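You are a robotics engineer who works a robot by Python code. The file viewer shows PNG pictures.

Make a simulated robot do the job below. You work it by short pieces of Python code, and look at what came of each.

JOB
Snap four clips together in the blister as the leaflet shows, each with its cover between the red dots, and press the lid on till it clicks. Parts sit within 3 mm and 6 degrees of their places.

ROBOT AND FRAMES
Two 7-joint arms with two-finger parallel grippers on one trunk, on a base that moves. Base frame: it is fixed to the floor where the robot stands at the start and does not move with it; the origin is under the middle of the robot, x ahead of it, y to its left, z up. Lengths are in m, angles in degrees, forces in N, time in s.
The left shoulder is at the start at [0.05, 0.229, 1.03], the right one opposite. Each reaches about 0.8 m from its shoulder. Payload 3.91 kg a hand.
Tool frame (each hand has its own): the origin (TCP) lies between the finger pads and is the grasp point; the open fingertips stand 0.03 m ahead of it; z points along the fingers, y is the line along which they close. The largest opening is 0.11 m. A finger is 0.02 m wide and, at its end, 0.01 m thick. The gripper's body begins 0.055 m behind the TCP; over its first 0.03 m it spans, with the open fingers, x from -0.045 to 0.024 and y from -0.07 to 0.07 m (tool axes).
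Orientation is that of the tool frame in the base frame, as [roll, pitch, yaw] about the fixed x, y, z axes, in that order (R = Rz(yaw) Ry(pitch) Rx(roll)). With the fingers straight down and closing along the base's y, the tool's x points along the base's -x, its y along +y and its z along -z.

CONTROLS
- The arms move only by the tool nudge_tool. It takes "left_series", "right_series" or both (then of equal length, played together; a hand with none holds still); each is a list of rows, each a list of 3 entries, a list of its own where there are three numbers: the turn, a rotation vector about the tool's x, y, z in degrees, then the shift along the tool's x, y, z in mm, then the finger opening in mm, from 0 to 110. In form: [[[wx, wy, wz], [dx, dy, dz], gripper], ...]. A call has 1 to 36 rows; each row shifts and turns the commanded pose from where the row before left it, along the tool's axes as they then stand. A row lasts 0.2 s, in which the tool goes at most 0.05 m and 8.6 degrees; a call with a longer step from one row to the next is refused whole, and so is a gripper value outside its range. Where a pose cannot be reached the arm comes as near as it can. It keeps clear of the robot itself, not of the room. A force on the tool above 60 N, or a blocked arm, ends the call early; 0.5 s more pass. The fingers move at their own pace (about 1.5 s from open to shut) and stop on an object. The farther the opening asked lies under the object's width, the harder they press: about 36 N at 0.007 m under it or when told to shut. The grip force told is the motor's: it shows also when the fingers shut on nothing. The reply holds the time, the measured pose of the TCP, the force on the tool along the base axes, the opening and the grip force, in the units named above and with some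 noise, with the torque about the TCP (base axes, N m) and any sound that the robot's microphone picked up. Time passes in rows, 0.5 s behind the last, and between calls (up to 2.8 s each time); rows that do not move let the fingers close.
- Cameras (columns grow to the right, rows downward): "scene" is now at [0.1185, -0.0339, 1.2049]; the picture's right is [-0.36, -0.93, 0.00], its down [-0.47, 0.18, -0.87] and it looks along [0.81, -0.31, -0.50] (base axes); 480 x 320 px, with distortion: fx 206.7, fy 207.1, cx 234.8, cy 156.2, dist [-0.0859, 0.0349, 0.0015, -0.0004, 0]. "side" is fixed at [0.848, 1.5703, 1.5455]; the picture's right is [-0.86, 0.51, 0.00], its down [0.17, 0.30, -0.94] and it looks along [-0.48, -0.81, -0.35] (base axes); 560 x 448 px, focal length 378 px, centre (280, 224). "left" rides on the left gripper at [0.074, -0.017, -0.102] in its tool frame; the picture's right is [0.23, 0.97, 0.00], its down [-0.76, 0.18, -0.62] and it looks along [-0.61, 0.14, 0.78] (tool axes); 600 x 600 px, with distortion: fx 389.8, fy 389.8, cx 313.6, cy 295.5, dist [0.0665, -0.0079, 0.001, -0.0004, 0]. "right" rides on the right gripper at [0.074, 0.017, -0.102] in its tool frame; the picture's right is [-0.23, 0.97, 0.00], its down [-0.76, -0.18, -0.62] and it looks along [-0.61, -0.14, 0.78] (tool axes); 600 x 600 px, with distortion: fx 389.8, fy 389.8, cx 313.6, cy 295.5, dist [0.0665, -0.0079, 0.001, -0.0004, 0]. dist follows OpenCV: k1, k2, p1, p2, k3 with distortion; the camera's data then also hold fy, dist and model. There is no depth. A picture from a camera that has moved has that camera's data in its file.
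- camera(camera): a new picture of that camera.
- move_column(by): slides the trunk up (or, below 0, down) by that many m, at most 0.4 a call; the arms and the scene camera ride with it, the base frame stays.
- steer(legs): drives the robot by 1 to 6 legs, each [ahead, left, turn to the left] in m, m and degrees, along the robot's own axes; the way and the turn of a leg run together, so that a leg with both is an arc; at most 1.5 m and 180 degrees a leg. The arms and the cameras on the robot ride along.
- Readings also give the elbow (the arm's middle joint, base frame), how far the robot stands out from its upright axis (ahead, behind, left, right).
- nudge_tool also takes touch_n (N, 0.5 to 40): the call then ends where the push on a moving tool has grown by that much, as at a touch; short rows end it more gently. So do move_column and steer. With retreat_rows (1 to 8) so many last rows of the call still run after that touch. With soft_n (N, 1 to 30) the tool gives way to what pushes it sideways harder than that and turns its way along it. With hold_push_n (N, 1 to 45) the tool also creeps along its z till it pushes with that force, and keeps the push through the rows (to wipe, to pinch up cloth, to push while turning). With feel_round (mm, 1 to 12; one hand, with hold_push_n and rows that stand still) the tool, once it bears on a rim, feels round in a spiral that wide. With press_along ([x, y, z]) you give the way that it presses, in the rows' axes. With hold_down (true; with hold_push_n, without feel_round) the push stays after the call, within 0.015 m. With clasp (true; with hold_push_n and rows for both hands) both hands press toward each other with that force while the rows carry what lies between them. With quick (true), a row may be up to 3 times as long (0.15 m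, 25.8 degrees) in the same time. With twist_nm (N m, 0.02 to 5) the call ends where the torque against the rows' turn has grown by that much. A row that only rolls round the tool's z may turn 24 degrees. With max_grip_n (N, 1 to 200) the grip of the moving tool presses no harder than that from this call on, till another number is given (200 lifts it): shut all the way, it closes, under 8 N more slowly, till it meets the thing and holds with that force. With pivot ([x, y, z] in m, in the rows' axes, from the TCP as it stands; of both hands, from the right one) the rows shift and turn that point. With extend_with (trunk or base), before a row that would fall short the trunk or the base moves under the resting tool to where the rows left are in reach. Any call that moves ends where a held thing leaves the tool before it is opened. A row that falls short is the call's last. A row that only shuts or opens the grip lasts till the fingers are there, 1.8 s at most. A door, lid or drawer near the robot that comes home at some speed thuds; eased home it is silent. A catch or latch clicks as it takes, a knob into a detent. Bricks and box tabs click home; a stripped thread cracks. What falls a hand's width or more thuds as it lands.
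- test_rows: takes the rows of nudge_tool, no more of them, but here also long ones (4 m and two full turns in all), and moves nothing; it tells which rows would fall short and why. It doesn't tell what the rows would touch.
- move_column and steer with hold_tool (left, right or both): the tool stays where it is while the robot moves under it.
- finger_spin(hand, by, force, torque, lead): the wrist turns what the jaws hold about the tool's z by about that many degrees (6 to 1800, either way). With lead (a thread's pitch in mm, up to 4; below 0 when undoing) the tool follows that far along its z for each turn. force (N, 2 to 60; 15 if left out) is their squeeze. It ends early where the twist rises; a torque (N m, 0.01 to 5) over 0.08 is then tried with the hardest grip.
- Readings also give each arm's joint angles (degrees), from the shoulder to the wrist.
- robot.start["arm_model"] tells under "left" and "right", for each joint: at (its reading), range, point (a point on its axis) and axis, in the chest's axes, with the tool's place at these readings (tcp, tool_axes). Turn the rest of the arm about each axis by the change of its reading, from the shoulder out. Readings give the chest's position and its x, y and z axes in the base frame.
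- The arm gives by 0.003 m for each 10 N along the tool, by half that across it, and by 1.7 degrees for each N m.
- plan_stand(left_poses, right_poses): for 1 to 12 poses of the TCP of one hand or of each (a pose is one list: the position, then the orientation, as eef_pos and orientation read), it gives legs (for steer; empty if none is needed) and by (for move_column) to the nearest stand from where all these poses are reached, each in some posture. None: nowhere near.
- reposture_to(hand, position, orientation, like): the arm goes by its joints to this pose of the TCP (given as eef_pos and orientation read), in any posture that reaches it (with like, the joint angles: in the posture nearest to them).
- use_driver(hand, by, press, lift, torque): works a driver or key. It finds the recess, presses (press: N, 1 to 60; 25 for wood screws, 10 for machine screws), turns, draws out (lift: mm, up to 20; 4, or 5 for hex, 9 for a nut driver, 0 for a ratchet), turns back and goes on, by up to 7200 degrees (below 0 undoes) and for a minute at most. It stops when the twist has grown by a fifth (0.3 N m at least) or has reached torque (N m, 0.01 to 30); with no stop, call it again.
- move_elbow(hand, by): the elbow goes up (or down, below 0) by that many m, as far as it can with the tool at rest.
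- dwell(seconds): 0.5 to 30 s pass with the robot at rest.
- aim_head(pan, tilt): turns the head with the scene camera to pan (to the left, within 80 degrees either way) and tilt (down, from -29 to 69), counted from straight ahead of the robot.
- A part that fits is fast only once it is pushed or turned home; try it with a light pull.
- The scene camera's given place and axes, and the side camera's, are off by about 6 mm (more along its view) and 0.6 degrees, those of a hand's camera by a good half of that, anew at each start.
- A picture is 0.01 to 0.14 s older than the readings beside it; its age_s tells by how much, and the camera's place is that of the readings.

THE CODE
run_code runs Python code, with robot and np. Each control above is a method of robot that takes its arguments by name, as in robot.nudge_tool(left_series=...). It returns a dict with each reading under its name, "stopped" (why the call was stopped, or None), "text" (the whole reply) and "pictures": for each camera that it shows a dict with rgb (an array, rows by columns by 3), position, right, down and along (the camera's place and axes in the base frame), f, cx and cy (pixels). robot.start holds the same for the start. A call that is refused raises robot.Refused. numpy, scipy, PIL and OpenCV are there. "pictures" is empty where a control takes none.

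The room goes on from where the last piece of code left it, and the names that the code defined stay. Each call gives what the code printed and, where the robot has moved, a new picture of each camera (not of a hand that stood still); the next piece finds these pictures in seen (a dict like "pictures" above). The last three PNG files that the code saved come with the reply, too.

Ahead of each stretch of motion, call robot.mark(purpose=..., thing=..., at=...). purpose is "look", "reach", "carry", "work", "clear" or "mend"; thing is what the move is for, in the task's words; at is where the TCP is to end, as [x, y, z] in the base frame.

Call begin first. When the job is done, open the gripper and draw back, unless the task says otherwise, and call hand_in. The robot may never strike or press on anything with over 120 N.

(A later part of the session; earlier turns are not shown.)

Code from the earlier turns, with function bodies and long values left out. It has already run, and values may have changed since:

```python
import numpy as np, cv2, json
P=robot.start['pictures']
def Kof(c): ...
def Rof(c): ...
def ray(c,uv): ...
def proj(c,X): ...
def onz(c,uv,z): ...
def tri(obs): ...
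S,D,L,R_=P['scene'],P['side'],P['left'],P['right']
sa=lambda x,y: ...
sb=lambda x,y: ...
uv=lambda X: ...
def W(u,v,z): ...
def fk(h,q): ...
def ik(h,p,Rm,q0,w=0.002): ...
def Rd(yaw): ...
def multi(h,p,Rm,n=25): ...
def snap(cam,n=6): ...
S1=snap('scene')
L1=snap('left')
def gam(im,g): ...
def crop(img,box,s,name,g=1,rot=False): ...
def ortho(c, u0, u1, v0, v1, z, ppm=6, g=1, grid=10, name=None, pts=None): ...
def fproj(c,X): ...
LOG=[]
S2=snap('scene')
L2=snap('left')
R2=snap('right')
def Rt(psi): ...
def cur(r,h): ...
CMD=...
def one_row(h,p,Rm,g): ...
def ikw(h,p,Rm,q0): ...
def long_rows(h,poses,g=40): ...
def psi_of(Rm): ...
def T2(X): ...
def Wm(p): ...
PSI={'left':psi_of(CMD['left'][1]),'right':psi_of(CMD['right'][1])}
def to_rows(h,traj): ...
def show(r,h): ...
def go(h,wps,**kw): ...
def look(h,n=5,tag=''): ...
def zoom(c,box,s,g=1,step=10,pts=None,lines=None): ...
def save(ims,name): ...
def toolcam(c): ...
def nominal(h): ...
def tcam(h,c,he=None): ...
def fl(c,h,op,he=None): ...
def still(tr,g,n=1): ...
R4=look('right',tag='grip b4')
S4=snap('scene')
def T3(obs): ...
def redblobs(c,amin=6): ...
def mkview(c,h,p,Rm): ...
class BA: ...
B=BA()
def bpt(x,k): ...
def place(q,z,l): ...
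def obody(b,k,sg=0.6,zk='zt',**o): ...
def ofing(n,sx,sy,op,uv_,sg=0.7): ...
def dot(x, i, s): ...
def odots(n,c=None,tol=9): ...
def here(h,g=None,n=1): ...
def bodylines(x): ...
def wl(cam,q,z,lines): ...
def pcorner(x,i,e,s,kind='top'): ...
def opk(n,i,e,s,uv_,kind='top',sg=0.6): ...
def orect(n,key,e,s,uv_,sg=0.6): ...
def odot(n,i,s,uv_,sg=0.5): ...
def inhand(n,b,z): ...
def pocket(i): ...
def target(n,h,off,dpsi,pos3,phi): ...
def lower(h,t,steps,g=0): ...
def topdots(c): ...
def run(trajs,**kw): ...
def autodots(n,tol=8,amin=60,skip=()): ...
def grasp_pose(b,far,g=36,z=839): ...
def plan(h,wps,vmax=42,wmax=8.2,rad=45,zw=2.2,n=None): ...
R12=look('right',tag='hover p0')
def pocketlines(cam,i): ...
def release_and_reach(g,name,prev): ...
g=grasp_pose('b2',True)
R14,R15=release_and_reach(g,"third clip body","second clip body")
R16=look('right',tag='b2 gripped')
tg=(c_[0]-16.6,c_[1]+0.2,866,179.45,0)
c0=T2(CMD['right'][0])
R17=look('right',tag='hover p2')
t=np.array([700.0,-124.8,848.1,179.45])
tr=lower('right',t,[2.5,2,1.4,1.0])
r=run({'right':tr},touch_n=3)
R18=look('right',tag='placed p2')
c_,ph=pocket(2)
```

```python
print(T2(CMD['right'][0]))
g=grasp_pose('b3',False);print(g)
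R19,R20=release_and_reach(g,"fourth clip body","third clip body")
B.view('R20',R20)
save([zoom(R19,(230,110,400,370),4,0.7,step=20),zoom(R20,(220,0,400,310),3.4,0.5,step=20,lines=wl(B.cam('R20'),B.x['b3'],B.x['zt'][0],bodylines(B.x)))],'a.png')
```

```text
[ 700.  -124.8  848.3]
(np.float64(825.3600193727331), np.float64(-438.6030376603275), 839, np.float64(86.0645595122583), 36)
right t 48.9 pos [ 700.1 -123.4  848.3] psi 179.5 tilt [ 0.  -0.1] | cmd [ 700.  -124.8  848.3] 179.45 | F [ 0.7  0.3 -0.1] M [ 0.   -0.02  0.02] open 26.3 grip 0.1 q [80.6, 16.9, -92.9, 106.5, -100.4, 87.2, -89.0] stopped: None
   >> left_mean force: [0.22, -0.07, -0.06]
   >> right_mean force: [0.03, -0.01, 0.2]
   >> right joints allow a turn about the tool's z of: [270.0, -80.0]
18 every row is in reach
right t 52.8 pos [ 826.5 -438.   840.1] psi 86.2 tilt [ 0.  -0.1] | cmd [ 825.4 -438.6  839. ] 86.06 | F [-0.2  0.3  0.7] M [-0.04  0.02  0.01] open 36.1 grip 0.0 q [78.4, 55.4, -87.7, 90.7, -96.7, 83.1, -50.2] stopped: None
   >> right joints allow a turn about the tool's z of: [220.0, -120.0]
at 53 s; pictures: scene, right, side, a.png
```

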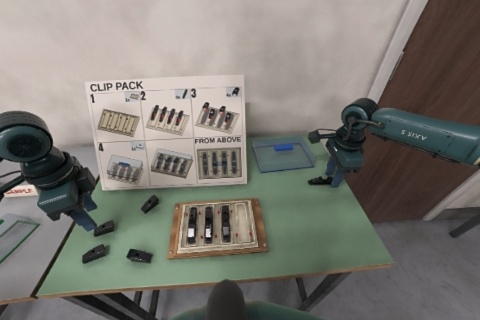

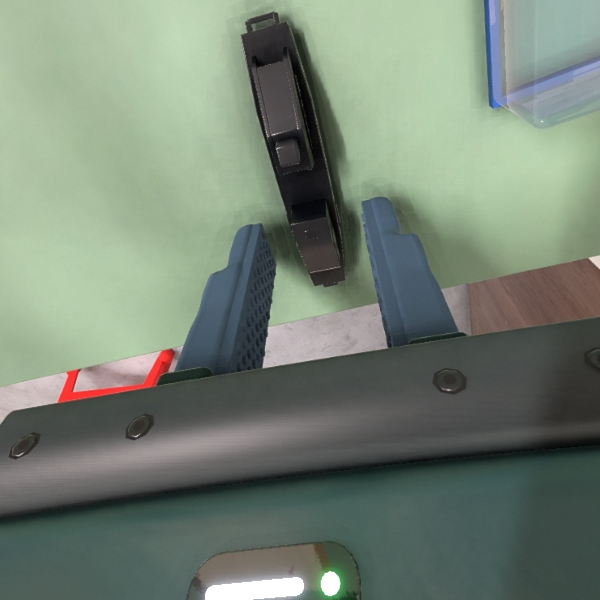

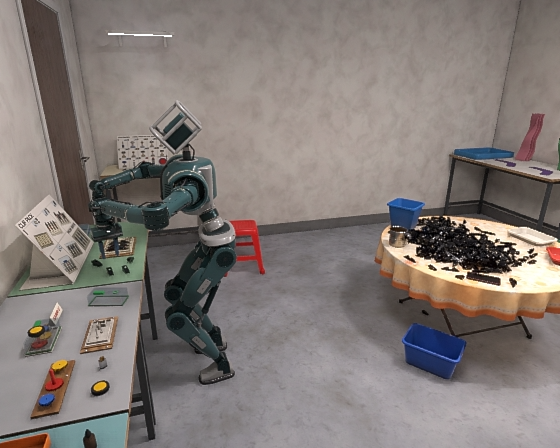

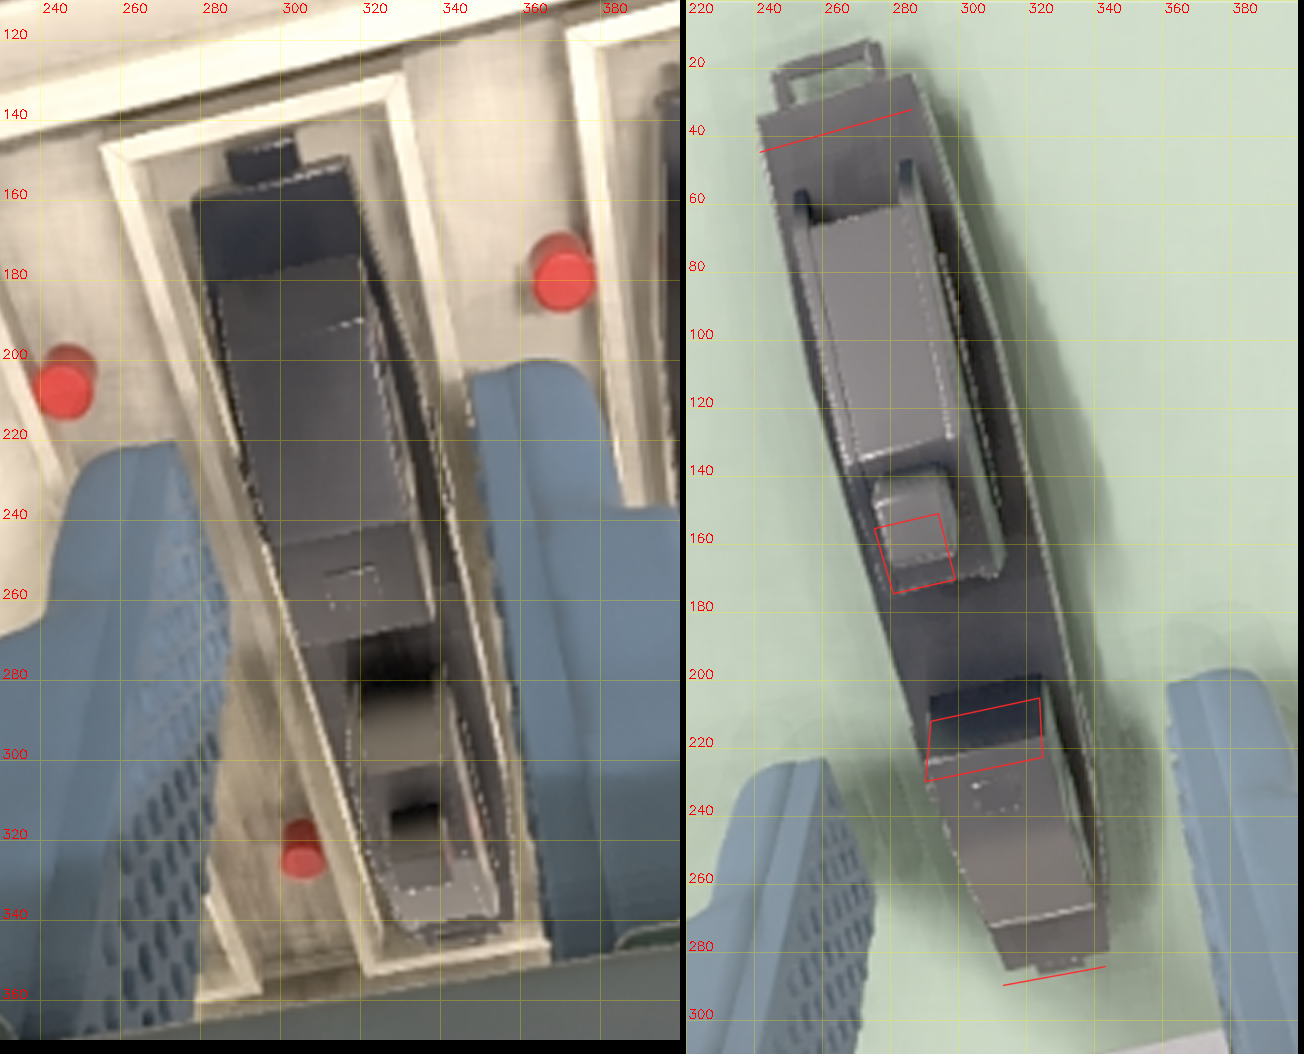

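```python
r=run({'right':here('right',0)},max_grip_n=15)
R21=look('right',tag='b3 gripped');B.view('R21',R21)
assert 0.010<r['right_opening']<0.0145
c_,ph=pocket(3); tg=(c_[0]+19.1,c_[1]-0.2,866,179.45,0);print(c_,tg)
c0=T2(CMD['right'][0])
tr=still(plan('right',[(c0[0],c0[1],890,PSI['right'],0),(tg[0],tg[1],890,tg[3],0),tg]),0)
print(len(tr),robot.test_rows(right_series=to_rows('right',tr))['text'])
robot.mark(purpose="carry",thing="fourth clip body",at=list(Wm(tg[:3])))
r=run({'right':tr})
R22=look('right',tag='hover p3');B.view('R22',R22)
save([zoom(R21,(230,10,350,240),5,0.5),zoom(R22,(230,10,350,240),5,0.5)],'a.png')
print(autodots('R22',skip=[(3,-1)]));B.solve(verbose=0,free=['vR22']);print(T2(B.tool('R22')[0]))
save(zoom(R22,(120,0,600,340),3,1.2,step=20,lines=sum([pocketlines(B.cam('R22'),i) for i in range(4)],[])),'b.png')
```

```text
right t 54.9 pos [ 826.2 -438.3  839.9] psi 86.2 tilt [ 0.  -0.1] | cmd [ 825.4 -438.6  839. ] 86.06 | F [-0.   0.2  0.4] M [0.05 0.   0.  ] open 12.2 grip 13.2 q [78.4, 55.5, -87.7, 90.8, -96.7, 83.0, -50.2] stopped: None
   >> left_mean force: [-0.15, -0.01, 0.22]
   >> right_mean force: [0.16, 0.0, -0.1]
   >> right joints allow a turn about the tool's z of: [220.0, -120.0]
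[ 717.17818842 -164.67596805] (np.float64(736.2781884221652), np.float64(-164.87596805308618), 866, 179.45, 0)
19 every row is in reach
right t 58.9 pos [ 736.6 -165.2  865.7] psi 179.5 tilt [ 0.1 -0.2] | cmd [ 736.3 -164.9  866. ] 179.45 | F [-0.2  0.7 -0.6] M [ 0.01  0.01 -0.02] open 12.2 grip 13.0 q [82.1, 23.7, -90.5, 105.1, -98.1, 88.4, -97.6] stopped: None
   >> right joints allow a turn about the tool's z of: [280.0, -70.0]
[(0, -1, 1.08), (1, -1, 1.02), (2, 1, 1.07), (2, -1, 0.97), (3, 1, 1.03)]
[ 736.59732119 -165.28784922  865.19185546]
at 59 s; pictures: scene, right, side, a.png, b.png
```

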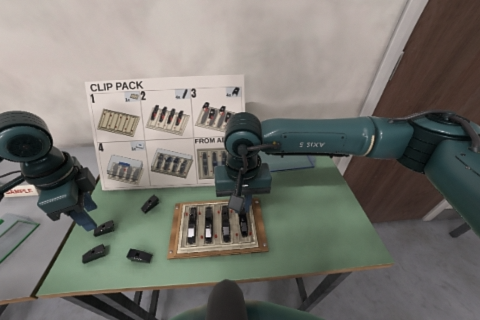

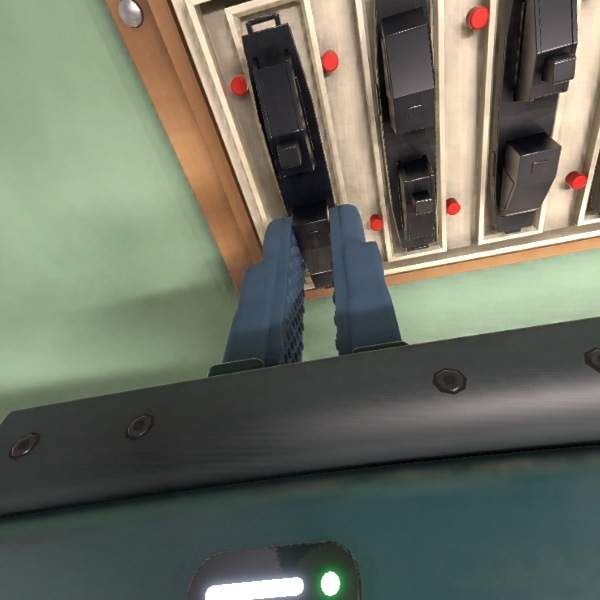

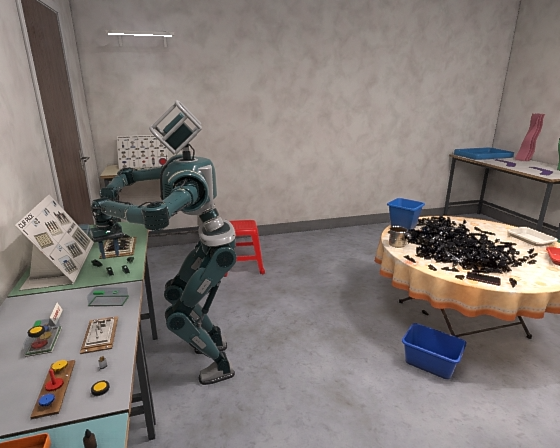

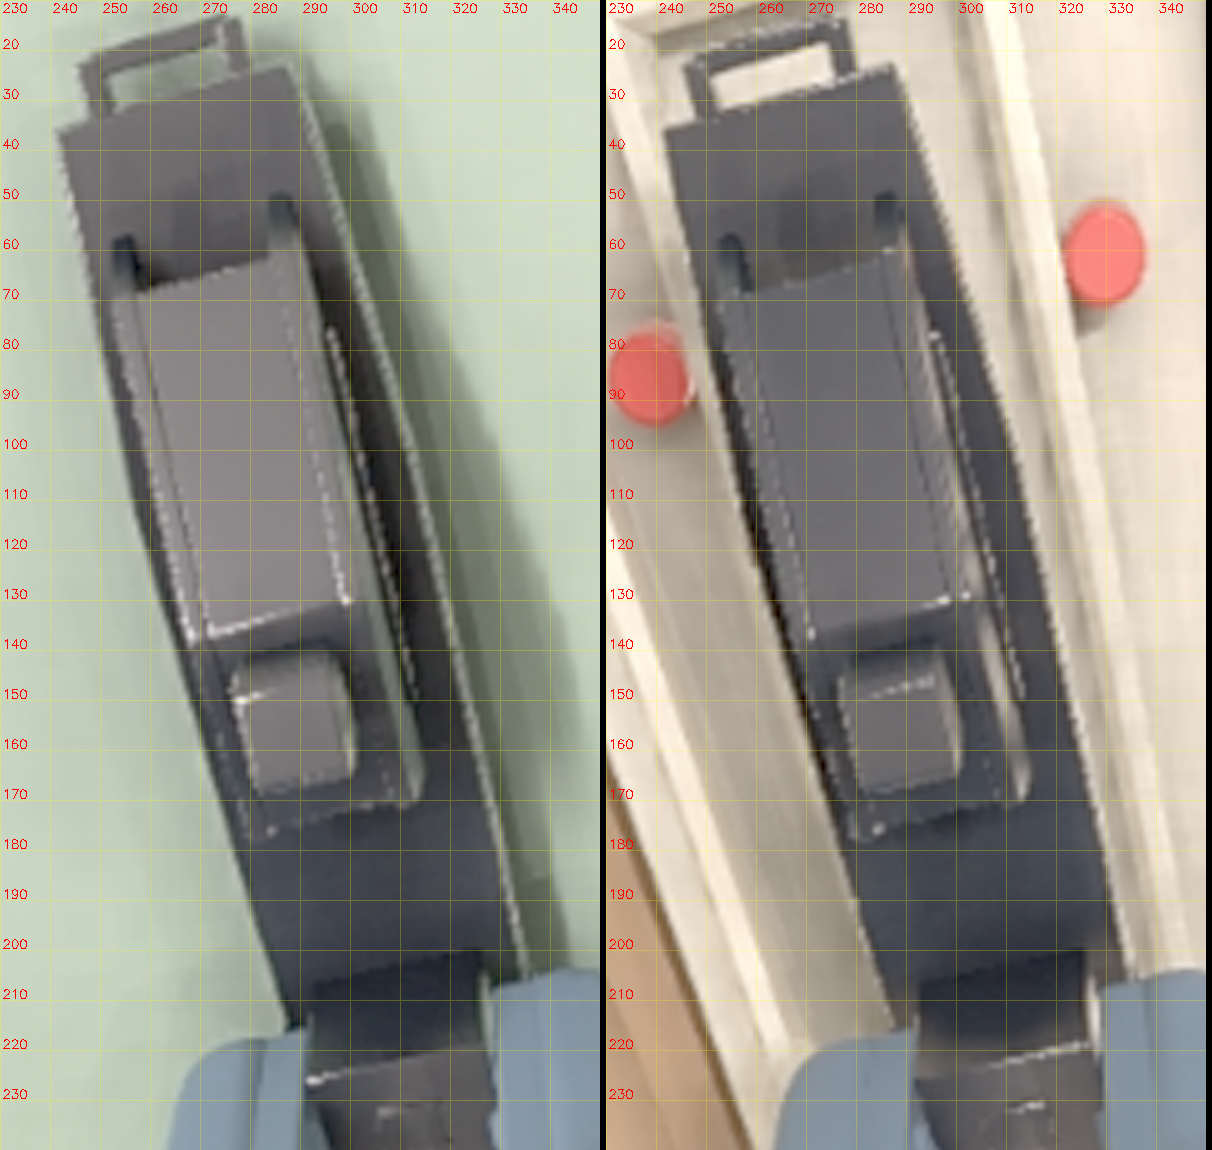

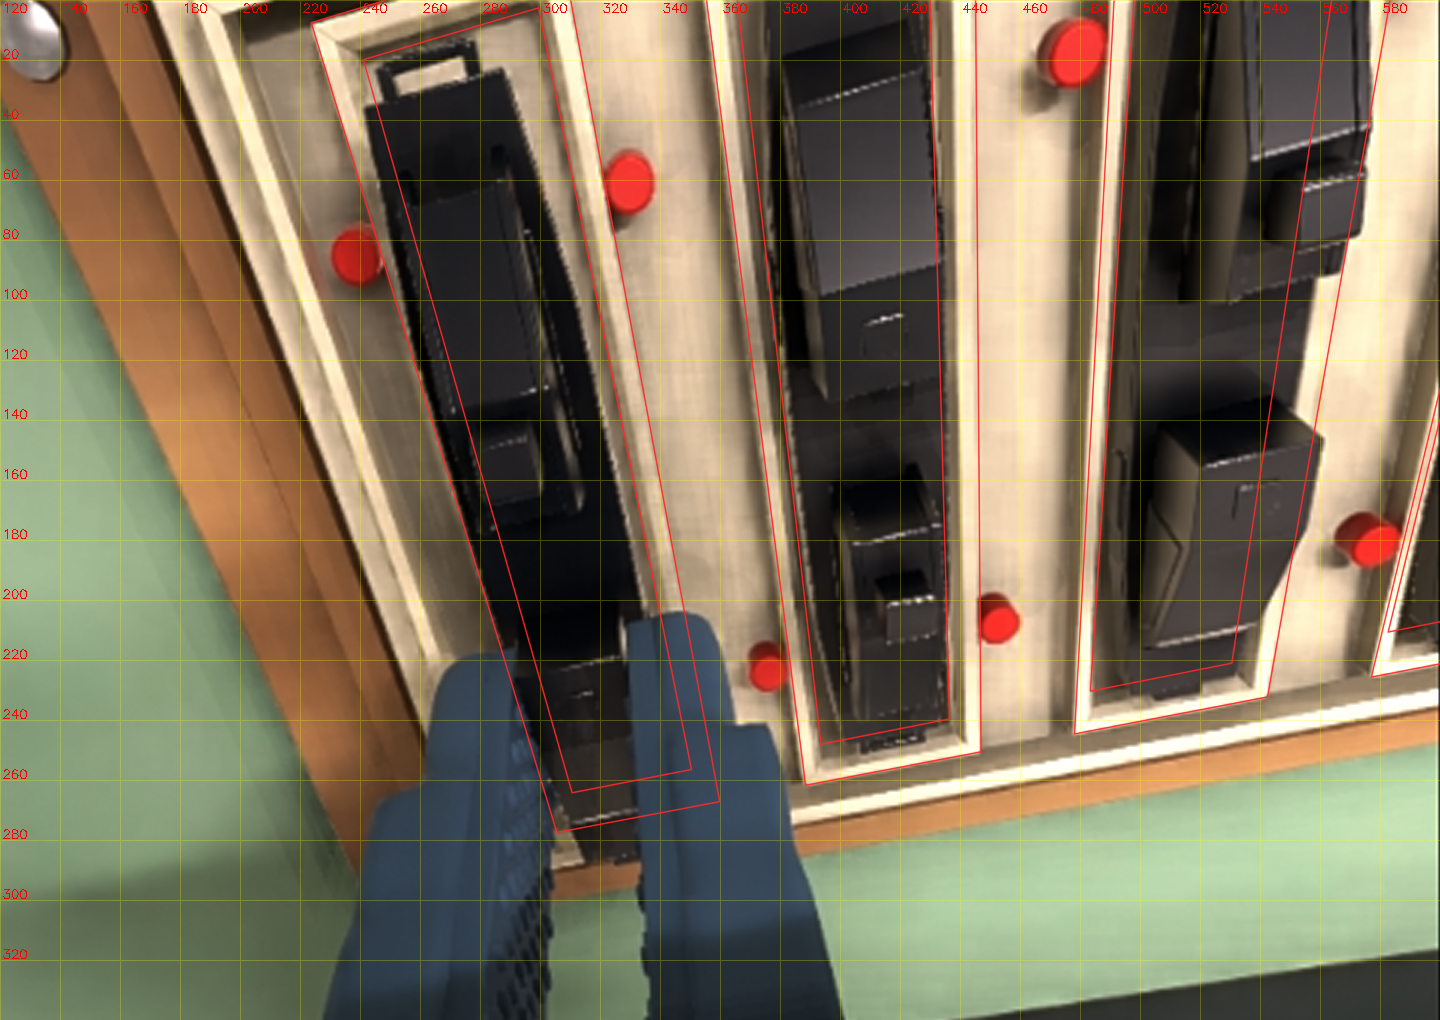

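```python
t=np.array([736.0,-164.5,848.4,179.45])
tr=lower('right',t,[2.5,2,1.4,1.0])
robot.mark(purpose="carry",thing="fourth clip body",at=list(Wm(t[:3])))
r=run({'right':tr},touch_n=3)
R23=look('right',tag='placed p3');B.view('R23',R23)
print(autodots('R23',skip=[]))
B.solve(verbose=0,free=['vR23'])
print(T2(B.tool('R23')[0]))
c_,ph=pocket(3)
save(zoom(R23,(180,0,460,320),3.5,0.7,step=20,lines=wl(B.cam('R23'),(c_[0],c_[1],ph),B.x['zs2'][0],bodylines(B.x))+pocketlines(B.cam('R23'),3)),'a.png')
# lid
save([zoom(R2,(375,250,540,355),5,0.8,step=20),zoom(L2,(20,140,225,295),3.5,0.8,step=20)],'b.png')
save([zoom(R20,(470,0,600,140),5,0.8,step=20),zoom(R15,(455,140,600,345),3.5,0.8,step=20)],'c.png')
```

```text
right t 61.1 pos [ 735.5 -164.2  849.3] psi 179.4 tilt [ 0.1 -0.2] | cmd [ 735.5 -164.2  849.3] 179.45 | F [0.2 0.  0.4] M [-0.01  0.05  0.01] open 12.2 grip 13.3 q [80.6, 23.4, -91.6, 104.4, -99.8, 87.0, -97.7] stopped: stopped in row 7 (right hand): the force on the tool changed by as much as was asked; the commanded pose now lies on the row's line, as far along as the tool got
   >> right joints allow a turn about the tool's z of: [280.0, -70.0]
   >> stopped in row 7 (right hand): the force on the tool changed by as much as was asked; the commanded pose now lies on the row's line, as far along as the tool got
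[(1, -1, 1.07), (2, 1, 1.13), (3, 1, 1.08), (3, -1, 1.03)]
[ 736.6148545  -164.58522286  849.38480653]
at 61 s; pictures: scene, right, side, a.png, b.png, c.png
```

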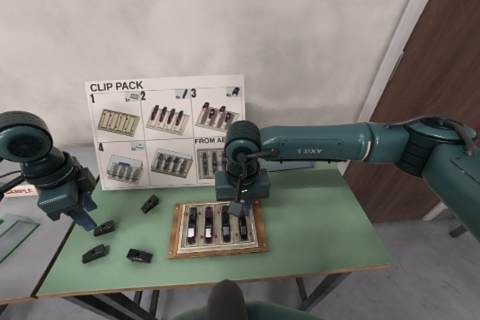

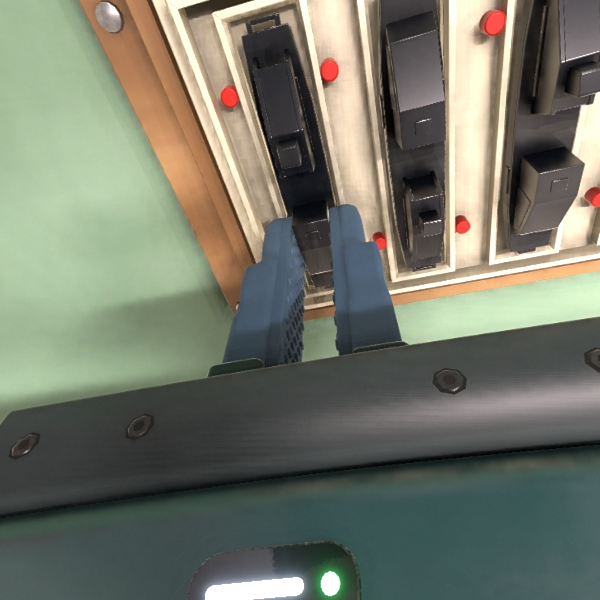

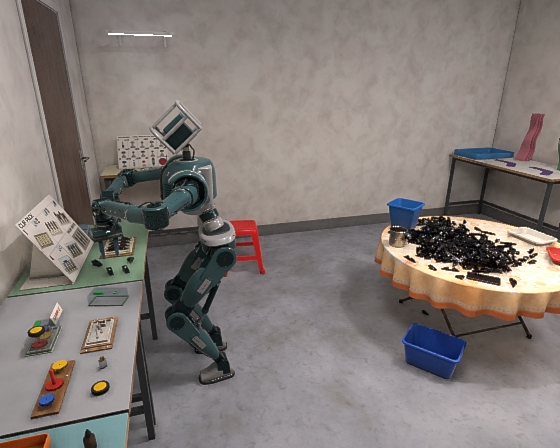

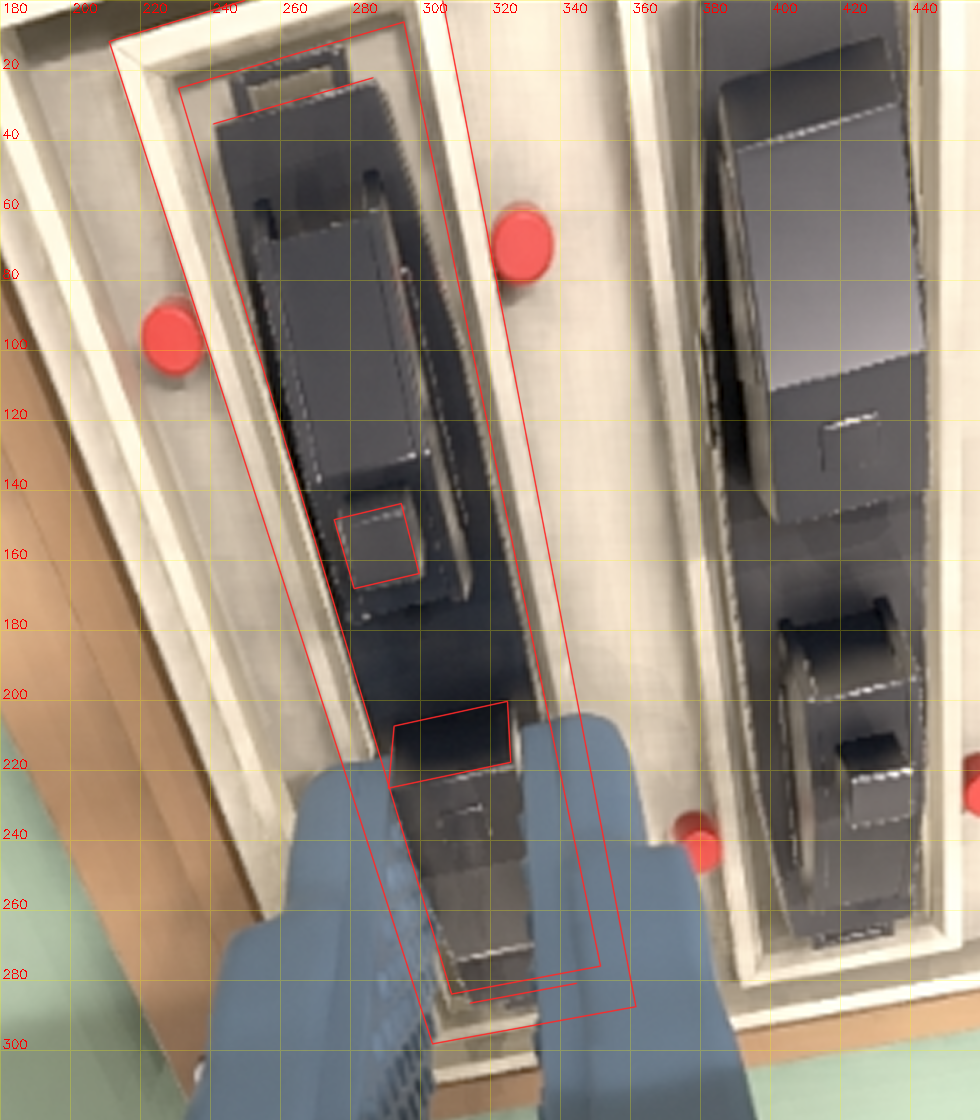

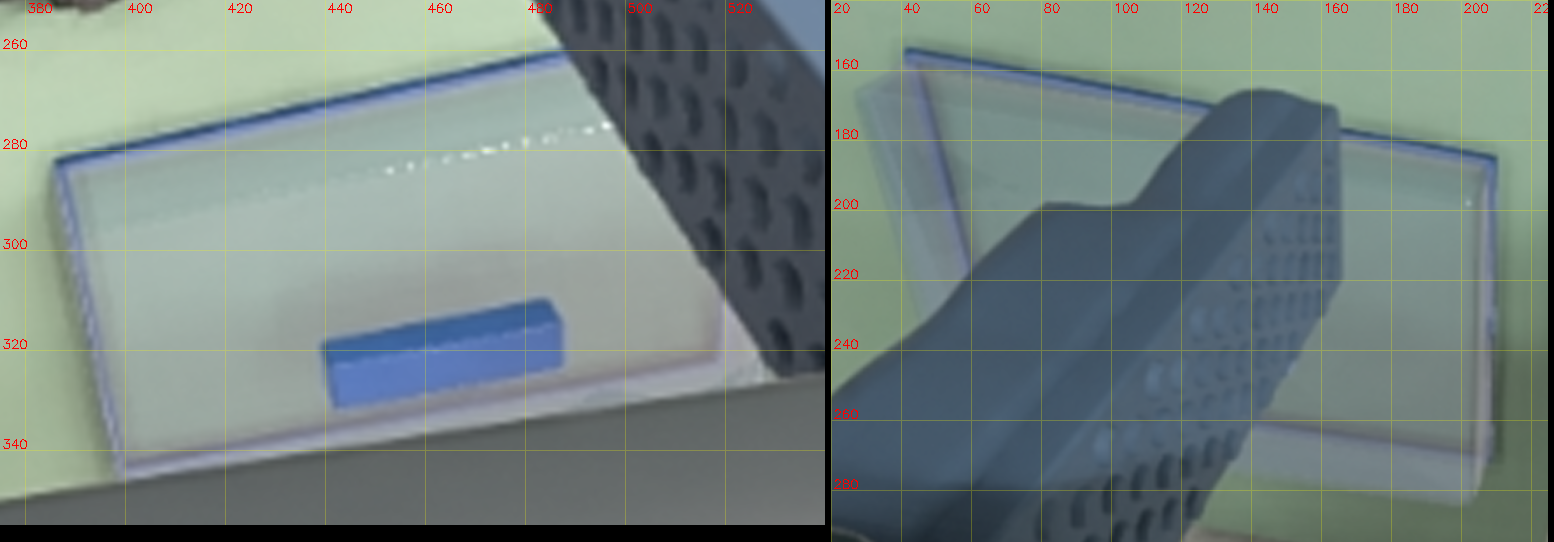

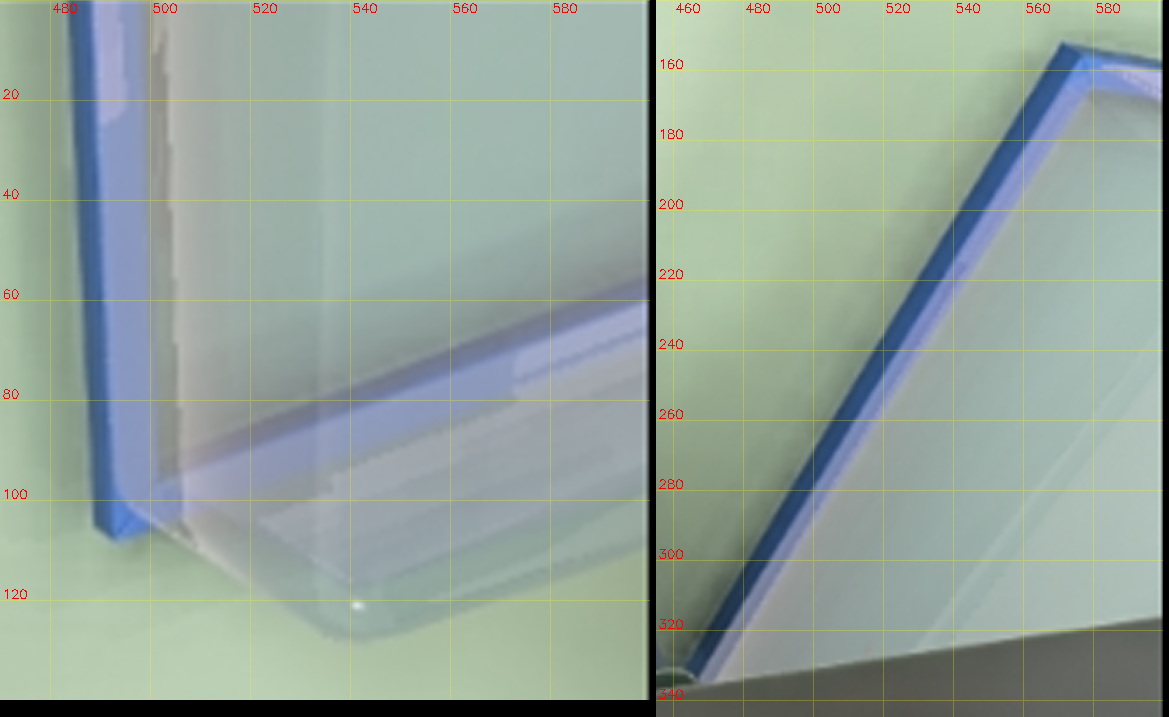

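```python
for k,p in {'Bt-':(279,160.3),'Bt+':(317.7,151.7),'HH+':(338.3,266),'At+':(358.7,339.5)}.items(): obody('b2',k,R15=p)
for k,p in {'Bt-':(469.5,150),'Bt+':(508.5,118.5),'HH-':(539.5,241),'HH+':(577.5,218.5)}.items(): obody('b2',k,R10=p,sg=0.9)
for k,p in {'At+':(241.3,34.7),'At-':(286,21.7),'HH+':(290.7,224.3),'HH-':(326.5,217),'Bt+':(314,285),'Bt-':(344.5,279.5)}.items(): obody('b3',k,R20=p)
B.add('lid',[950,-335,3]);B.add('lidd',[62,88,2.5],[5,5,1]);B.add('hand',[8,30,36,46],[6,8,10,10])
def lidc(x,e,s,top=0): return place(x['lid'],x['zt'][0],(e*x['lidd'][0],s*x['lidd'][1],top*x['lidd'][2]))
def hpt(x,e,s,top): return place(x['lid'],x['zt'][0],(e*x['hand'][0],s*x['hand'][1],x['hand'][2+top]))
def o_(n,fn,uv_,sg=0.7,nm=''): B.obs.append((n,'w',fn,uv_,sg,nm))
o_('R2',lambda x:lidc(x,-1,-1),(386,282),nm='lid1');o_('R20',lambda x:lidc(x,-1,-1),(488.7,105),nm='lid2');o_('R20',lambda x:lidc(x,-1,-1,1),(493.3,108.5),nm='lid3')
o_('L2',lambda x:lidc(x,-1,-1),(41,153.7),nm='lid4');o_('L2',lambda x:lidc(x,-1,1),(210,185),nm='lid5');o_('R15',lambda x:lidc(x,-1,1),(571,152),nm='lid6');o_('R2',lambda x:lidc(x,1,-1,1),(398.5,345.5),1,'lid7')
o_('L2',lambda x:lidc(x,1,1,1),(208.5,271.5),1,'lid8')
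for e,s,tp,p in[(-1,-1,0,(439.3,318.3)),(-1,1,0,(484.5,309.7)),(-1,-1,1,(440,323)),(-1,1,1,(487.5,314)),(1,-1,1,(441.7,331.7)),(1,1,1,(487.5,323))]:
    o_('R2',lambda x,e=e,s=s,tp=tp:hpt(x,e,s,tp),p,nm='handle')
B.solve(verbose=2)
B.pr_('heright','heleft','zt','bl','lid','lidd','hand')
```

```text
R4 rms 1.23 [('b4nB0-', (-0.0, 2.1)), ('b4nHt+', (2.3, 0.9)), ('b4nHt-', (2.5, 1.6)), ('b4nP0-', (2.7, -0.3)), ('b4nP1+', (-3.2, 0.8))]
R3 rms 0.76 [('b3HH+', (-2.6, 0.7))]
R1 rms 0.59 []
R2 rms 0.4 []
L1 rms 0.32 []
L2 rms 0.47 []
R6 rms 0.54 []
R7 rms 0.42 []
R8 rms 0.44 []
R9 rms 0.35 []
R10 rms 0.25 []
R11 rms 0.47 []
R12 rms 0.34 []
R13 rms 0.44 []
R17 rms 0.27 []
R18 rms 0.19 []
R22 rms 0.14 []
R23 rms 0.11 []
R15 rms 0.41 []
R20 rms 0.38 []
heright [-1.16 -1.33  0.36 -0.15  0.16 -0.05] +- [0.34 0.22 0.57 0.05 0.07 0.07]
heleft [-4.53 -0.62  0.29 -0.14  0.17  0.28] +- [0.45 0.38 0.6  0.1  0.11 0.08]
zt [799.89] +- [0.64]
bl [ 7.1791e+02 -1.0477e+02 -5.2000e-01] +- [0.32 0.2  0.07]
lid [ 950.28 -324.73    2.89] +- [0.8  0.43 0.16]
lidd [62.01 88.17  3.41] +- [0.73 0.22 0.61]
hand [ 8.1  29.42 34.91 44.05] +- [0.63 0.38 1.33 0.98]
at 61 s; pictures: none, as the robot has not moved
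```

```python
cL1,cL2=B.cam('L1'),B.cam('L2')
X,e=tri([(cL1,(246.5,191)),(cL2,(256,159.7))]);print('leaflet corner',T2(X).round(),T2(onz(cL1,(246.5,191),0.802)[0]).round())
# leaflet plane from bottom corner and top corner
p0=onz(cL1,(246.5,191),0.802)[0]
Xt,e=tri([(S1,(245,54.3)),(S2,(243.7,75.7)),(D,sb(246,73)),(S,sa(634,63))]);print('top corner',T2(Xt).round(),e)
S5=snap('scene')
def boxlines(cam,p,Rm,lo,hi):
    import itertools
    C=np.array(list(itertools.product(*zip(lo,hi))))/1000;Q=fproj(cam,p+C@Rm.T)
    return [(Q[i],Q[j]) for i in range(8) for j in range(i) if bin(i^j).count('1')==1]
pl,Rl=np.array([0.4155,-0.025,1.0555]),Rd(179.95)
pr,Rr=cur(LOG[3],'right')
save([zoom(S,(95,30,230,185),5,0.7,step=0,lines=boxlines(S,pl,Rl,(50,-42,-135),(105,8,-85))),zoom(S4,(310,140,410,250),6,0.7,step=0,lines=boxlines(S4,*R4['read'],(50,-8,-135),(105,42,-85)))],'a.png')
```

```text
leaflet corner [ 837. -191.  817.] [ 844. -193.  802.]
top corner [ 990. -202. 1060.] [array([-0.4, -9.1]), array([0.1, 1.5]), array([1. , 2.1]), array([0.6, 1.7])]
at 61 s; pictures: a.png
```

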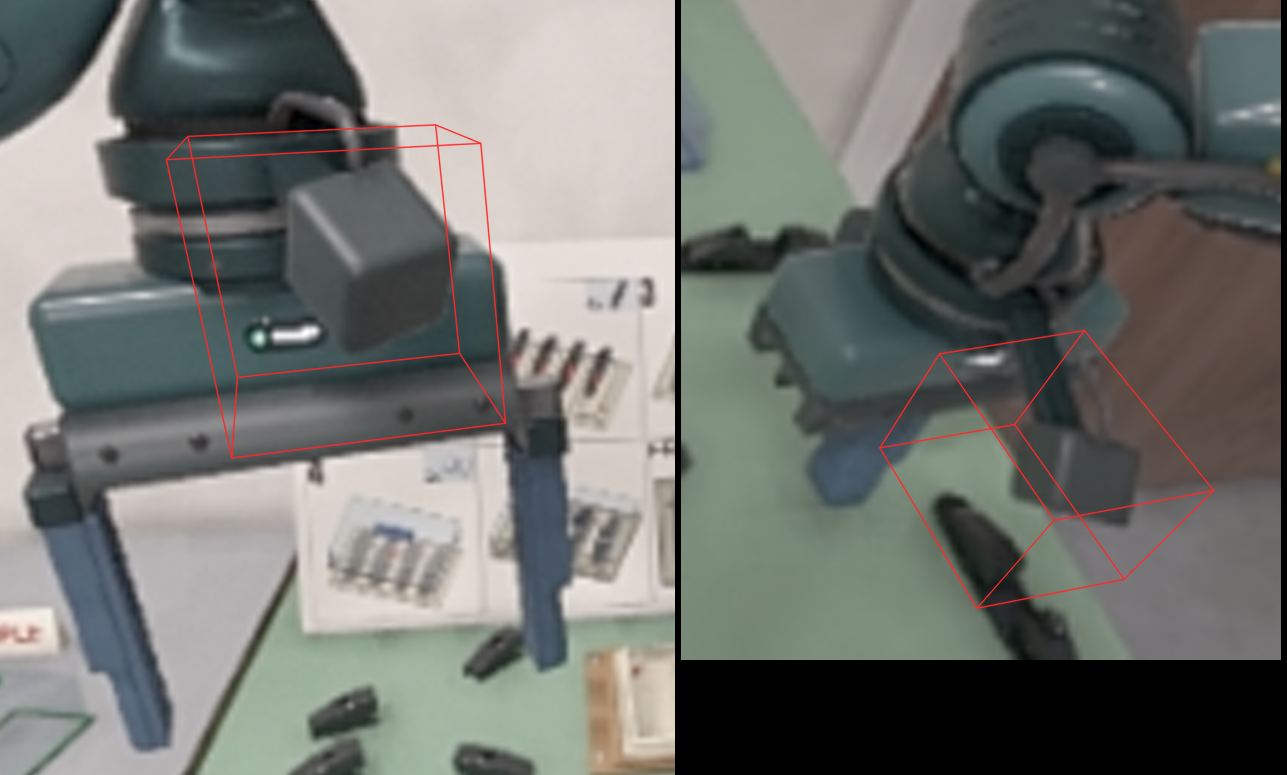

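```python
c0=T2(CMD['right'][0]);print(c0)
robot.mark(purpose="clear",thing="fourth clip body",at=list(CMD['right'][0]))
run({'right':here('right',26)})
R24=look('right',tag='released p3')
tg=(949.7,-334,915,92.9,44)
tr=plan('right',[(c0[0],c0[1],895,PSI['right'],26),(830,-300,915,136,44),tg],rad=70)
tt=robot.test_rows(right_series=to_rows('right',tr))['text'];print(tr.round(),tt); assert 'every row' in tt
robot.mark(purpose="reach",thing="lid",at=list(Wm(tg[:3])))
r=run({'right':tr})
R25=look('right',tag='hover lid');B.view('R25',R25)
L4=look('left',tag='hover c3 b')
save(zoom(R24,(180,0,460,320),3.5,0.7,step=20),'a.png')
save([zoom(L4,(295,100,390,235),7,0.45),zoom(L4,(190,10,280,165),7,0.45)],'b.png')
save([zoom(L4,(90,195,180,285),8,0.45),zoom(L4,(295,290,355,360),9,0.45)],'c.png')
```

```text
[ 736.  -164.5  849.3]
right t 61.7 pos [ 735.4 -164.3  849.3] psi 179.4 tilt [ 0.1 -0.2] | cmd [ 736.  -164.5  849.3] 179.45 | F [-1.3 -0.6 -0.2] M [-0.01 -0.   -0.03] open 26.3 grip 0.1 q [80.6, 23.4, -91.6, 104.4, -99.8, 87.0, -97.7] stopped: None
   >> left_mean force: [-0.2, 0.27, -0.27]
   >> right_mean force: [-0.05, 0.05, -0.08]
   >> right joints allow a turn about the tool's z of: [280.0, -70.0]
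[[ 736. -165.  856.  179.   26.]
 [ 736. -165.  871.  179.   26.]
 [ 739. -168.  886.  178.   26.]
 [ 748. -182.  896.  174.   44.]
 [ 763. -203.  901.  167.   44.]
 [ 779. -227.  904.  159.   44.]
 [ 796. -251.  908.  152.   44.]
 [ 813. -273.  911.  144.   44.]
 [ 831. -291.  913.  136.   44.]
 [ 850. -304.  915.  129.   44.]
 [ 871. -312.  915.  121.   44.]
 [ 892. -318.  915.  114.   44.]
 [ 914. -324.  915.  106.   44.]
 [ 933. -329.  915.   99.   44.]
 [ 945. -333.  915.   95.   44.]
 [ 950. -334.  915.   93.   44.]] every row is in reach
right t 65.2 pos [ 948.3 -333.8  916.2] psi 92.8 tilt [ 0.2 -0.1] | cmd [ 949.7 -334.   915. ] 92.9 | F [-0.3 -0.3  0.2] M [ 0.03 -0.01  0.01] open 44.3 grip 0.1 q [87.4, 23.8, -84.4, 52.4, -94.6, 92.2, -64.2] stopped: None
   >> right joints allow a turn about the tool's z of: [230.0, -100.0]
at 65 s; pictures: scene, right, side, a.png, b.png, c.png
```

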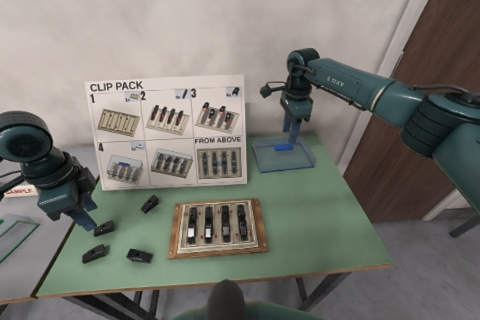

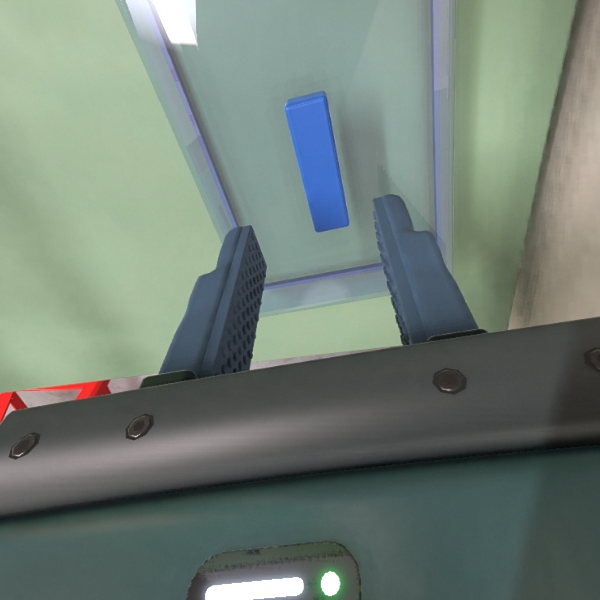

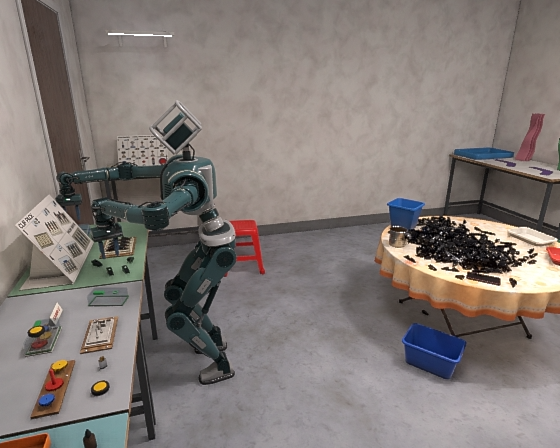

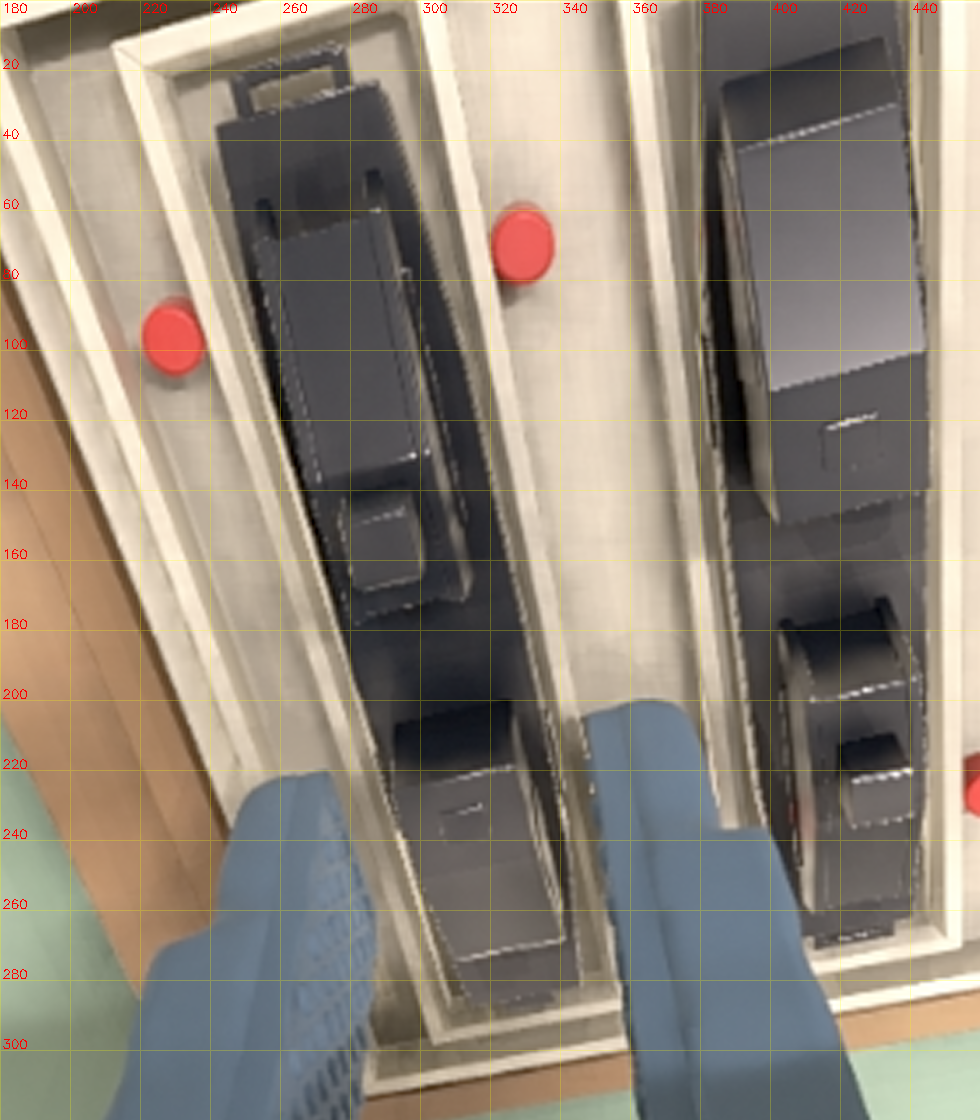

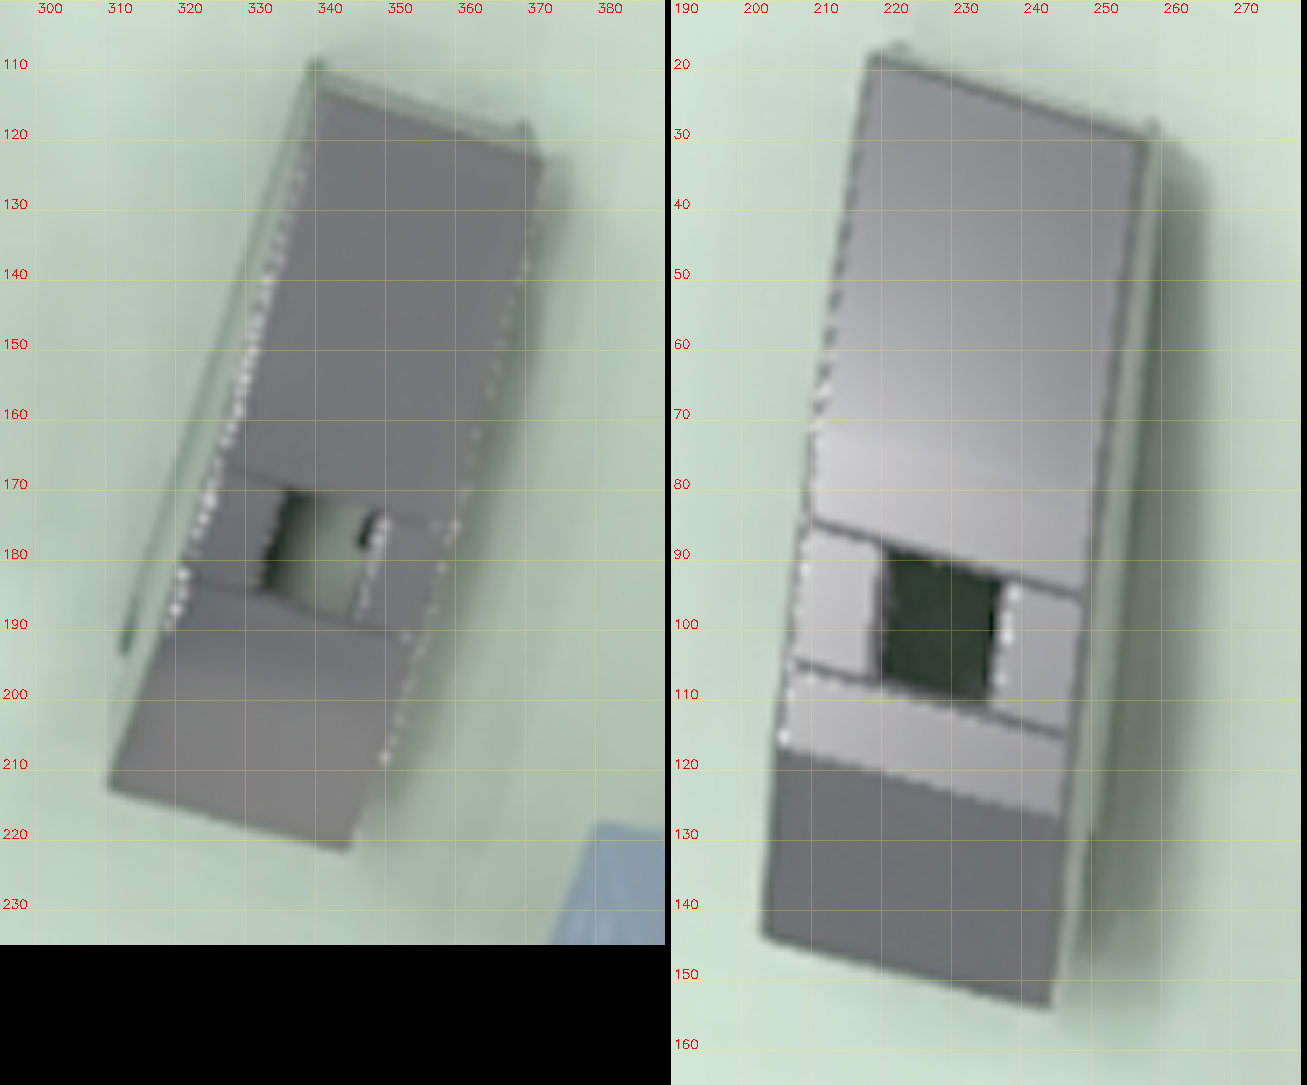

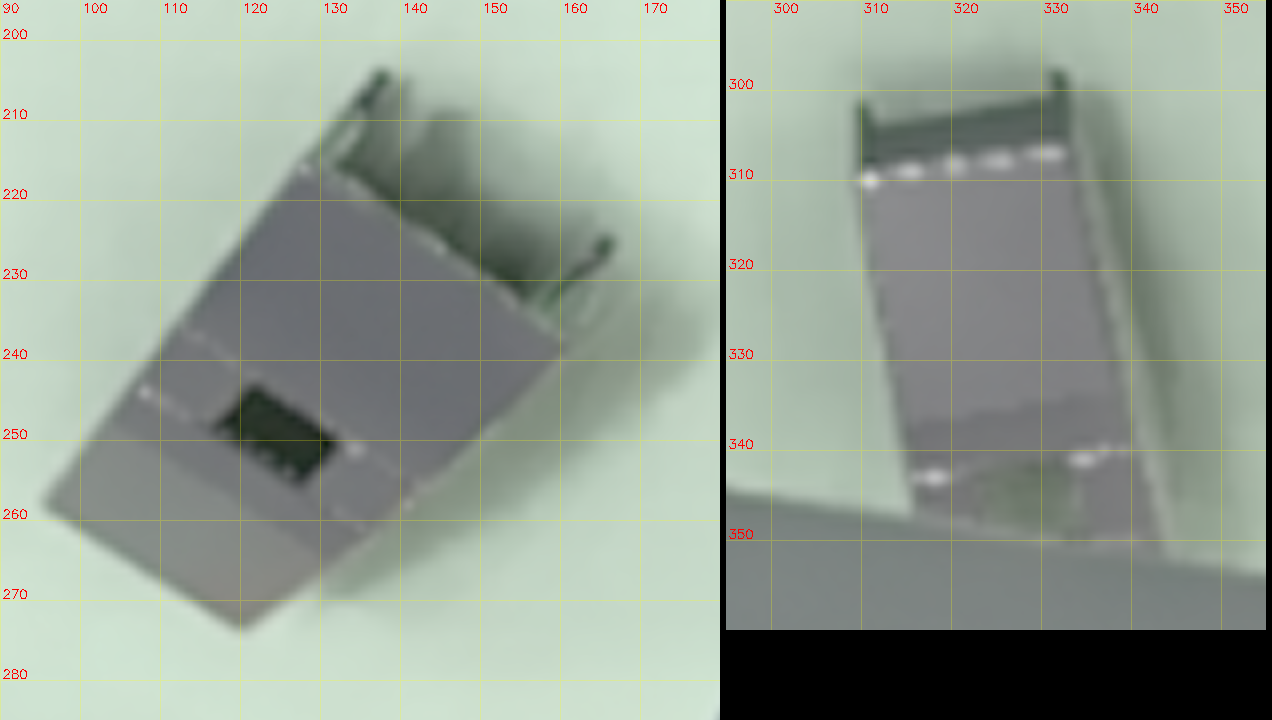

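```python
save([zoom(L1,(495,168,570,232),9,0.45),zoom(L2,(470,140,535,198),10,0.45)],'a.png')
save([zoom(P['left'],(185,275,245,328),11,0.45),zoom(L2,(540,0,600,50),11,0.45)],'b.png')
save([zoom(R12,(515,252,600,330),8,0.4),zoom(R12,(520,0,600,35),8,0.4)],'c.png')
```

```text
at 65 s; pictures: a.png, b.png, c.png
```

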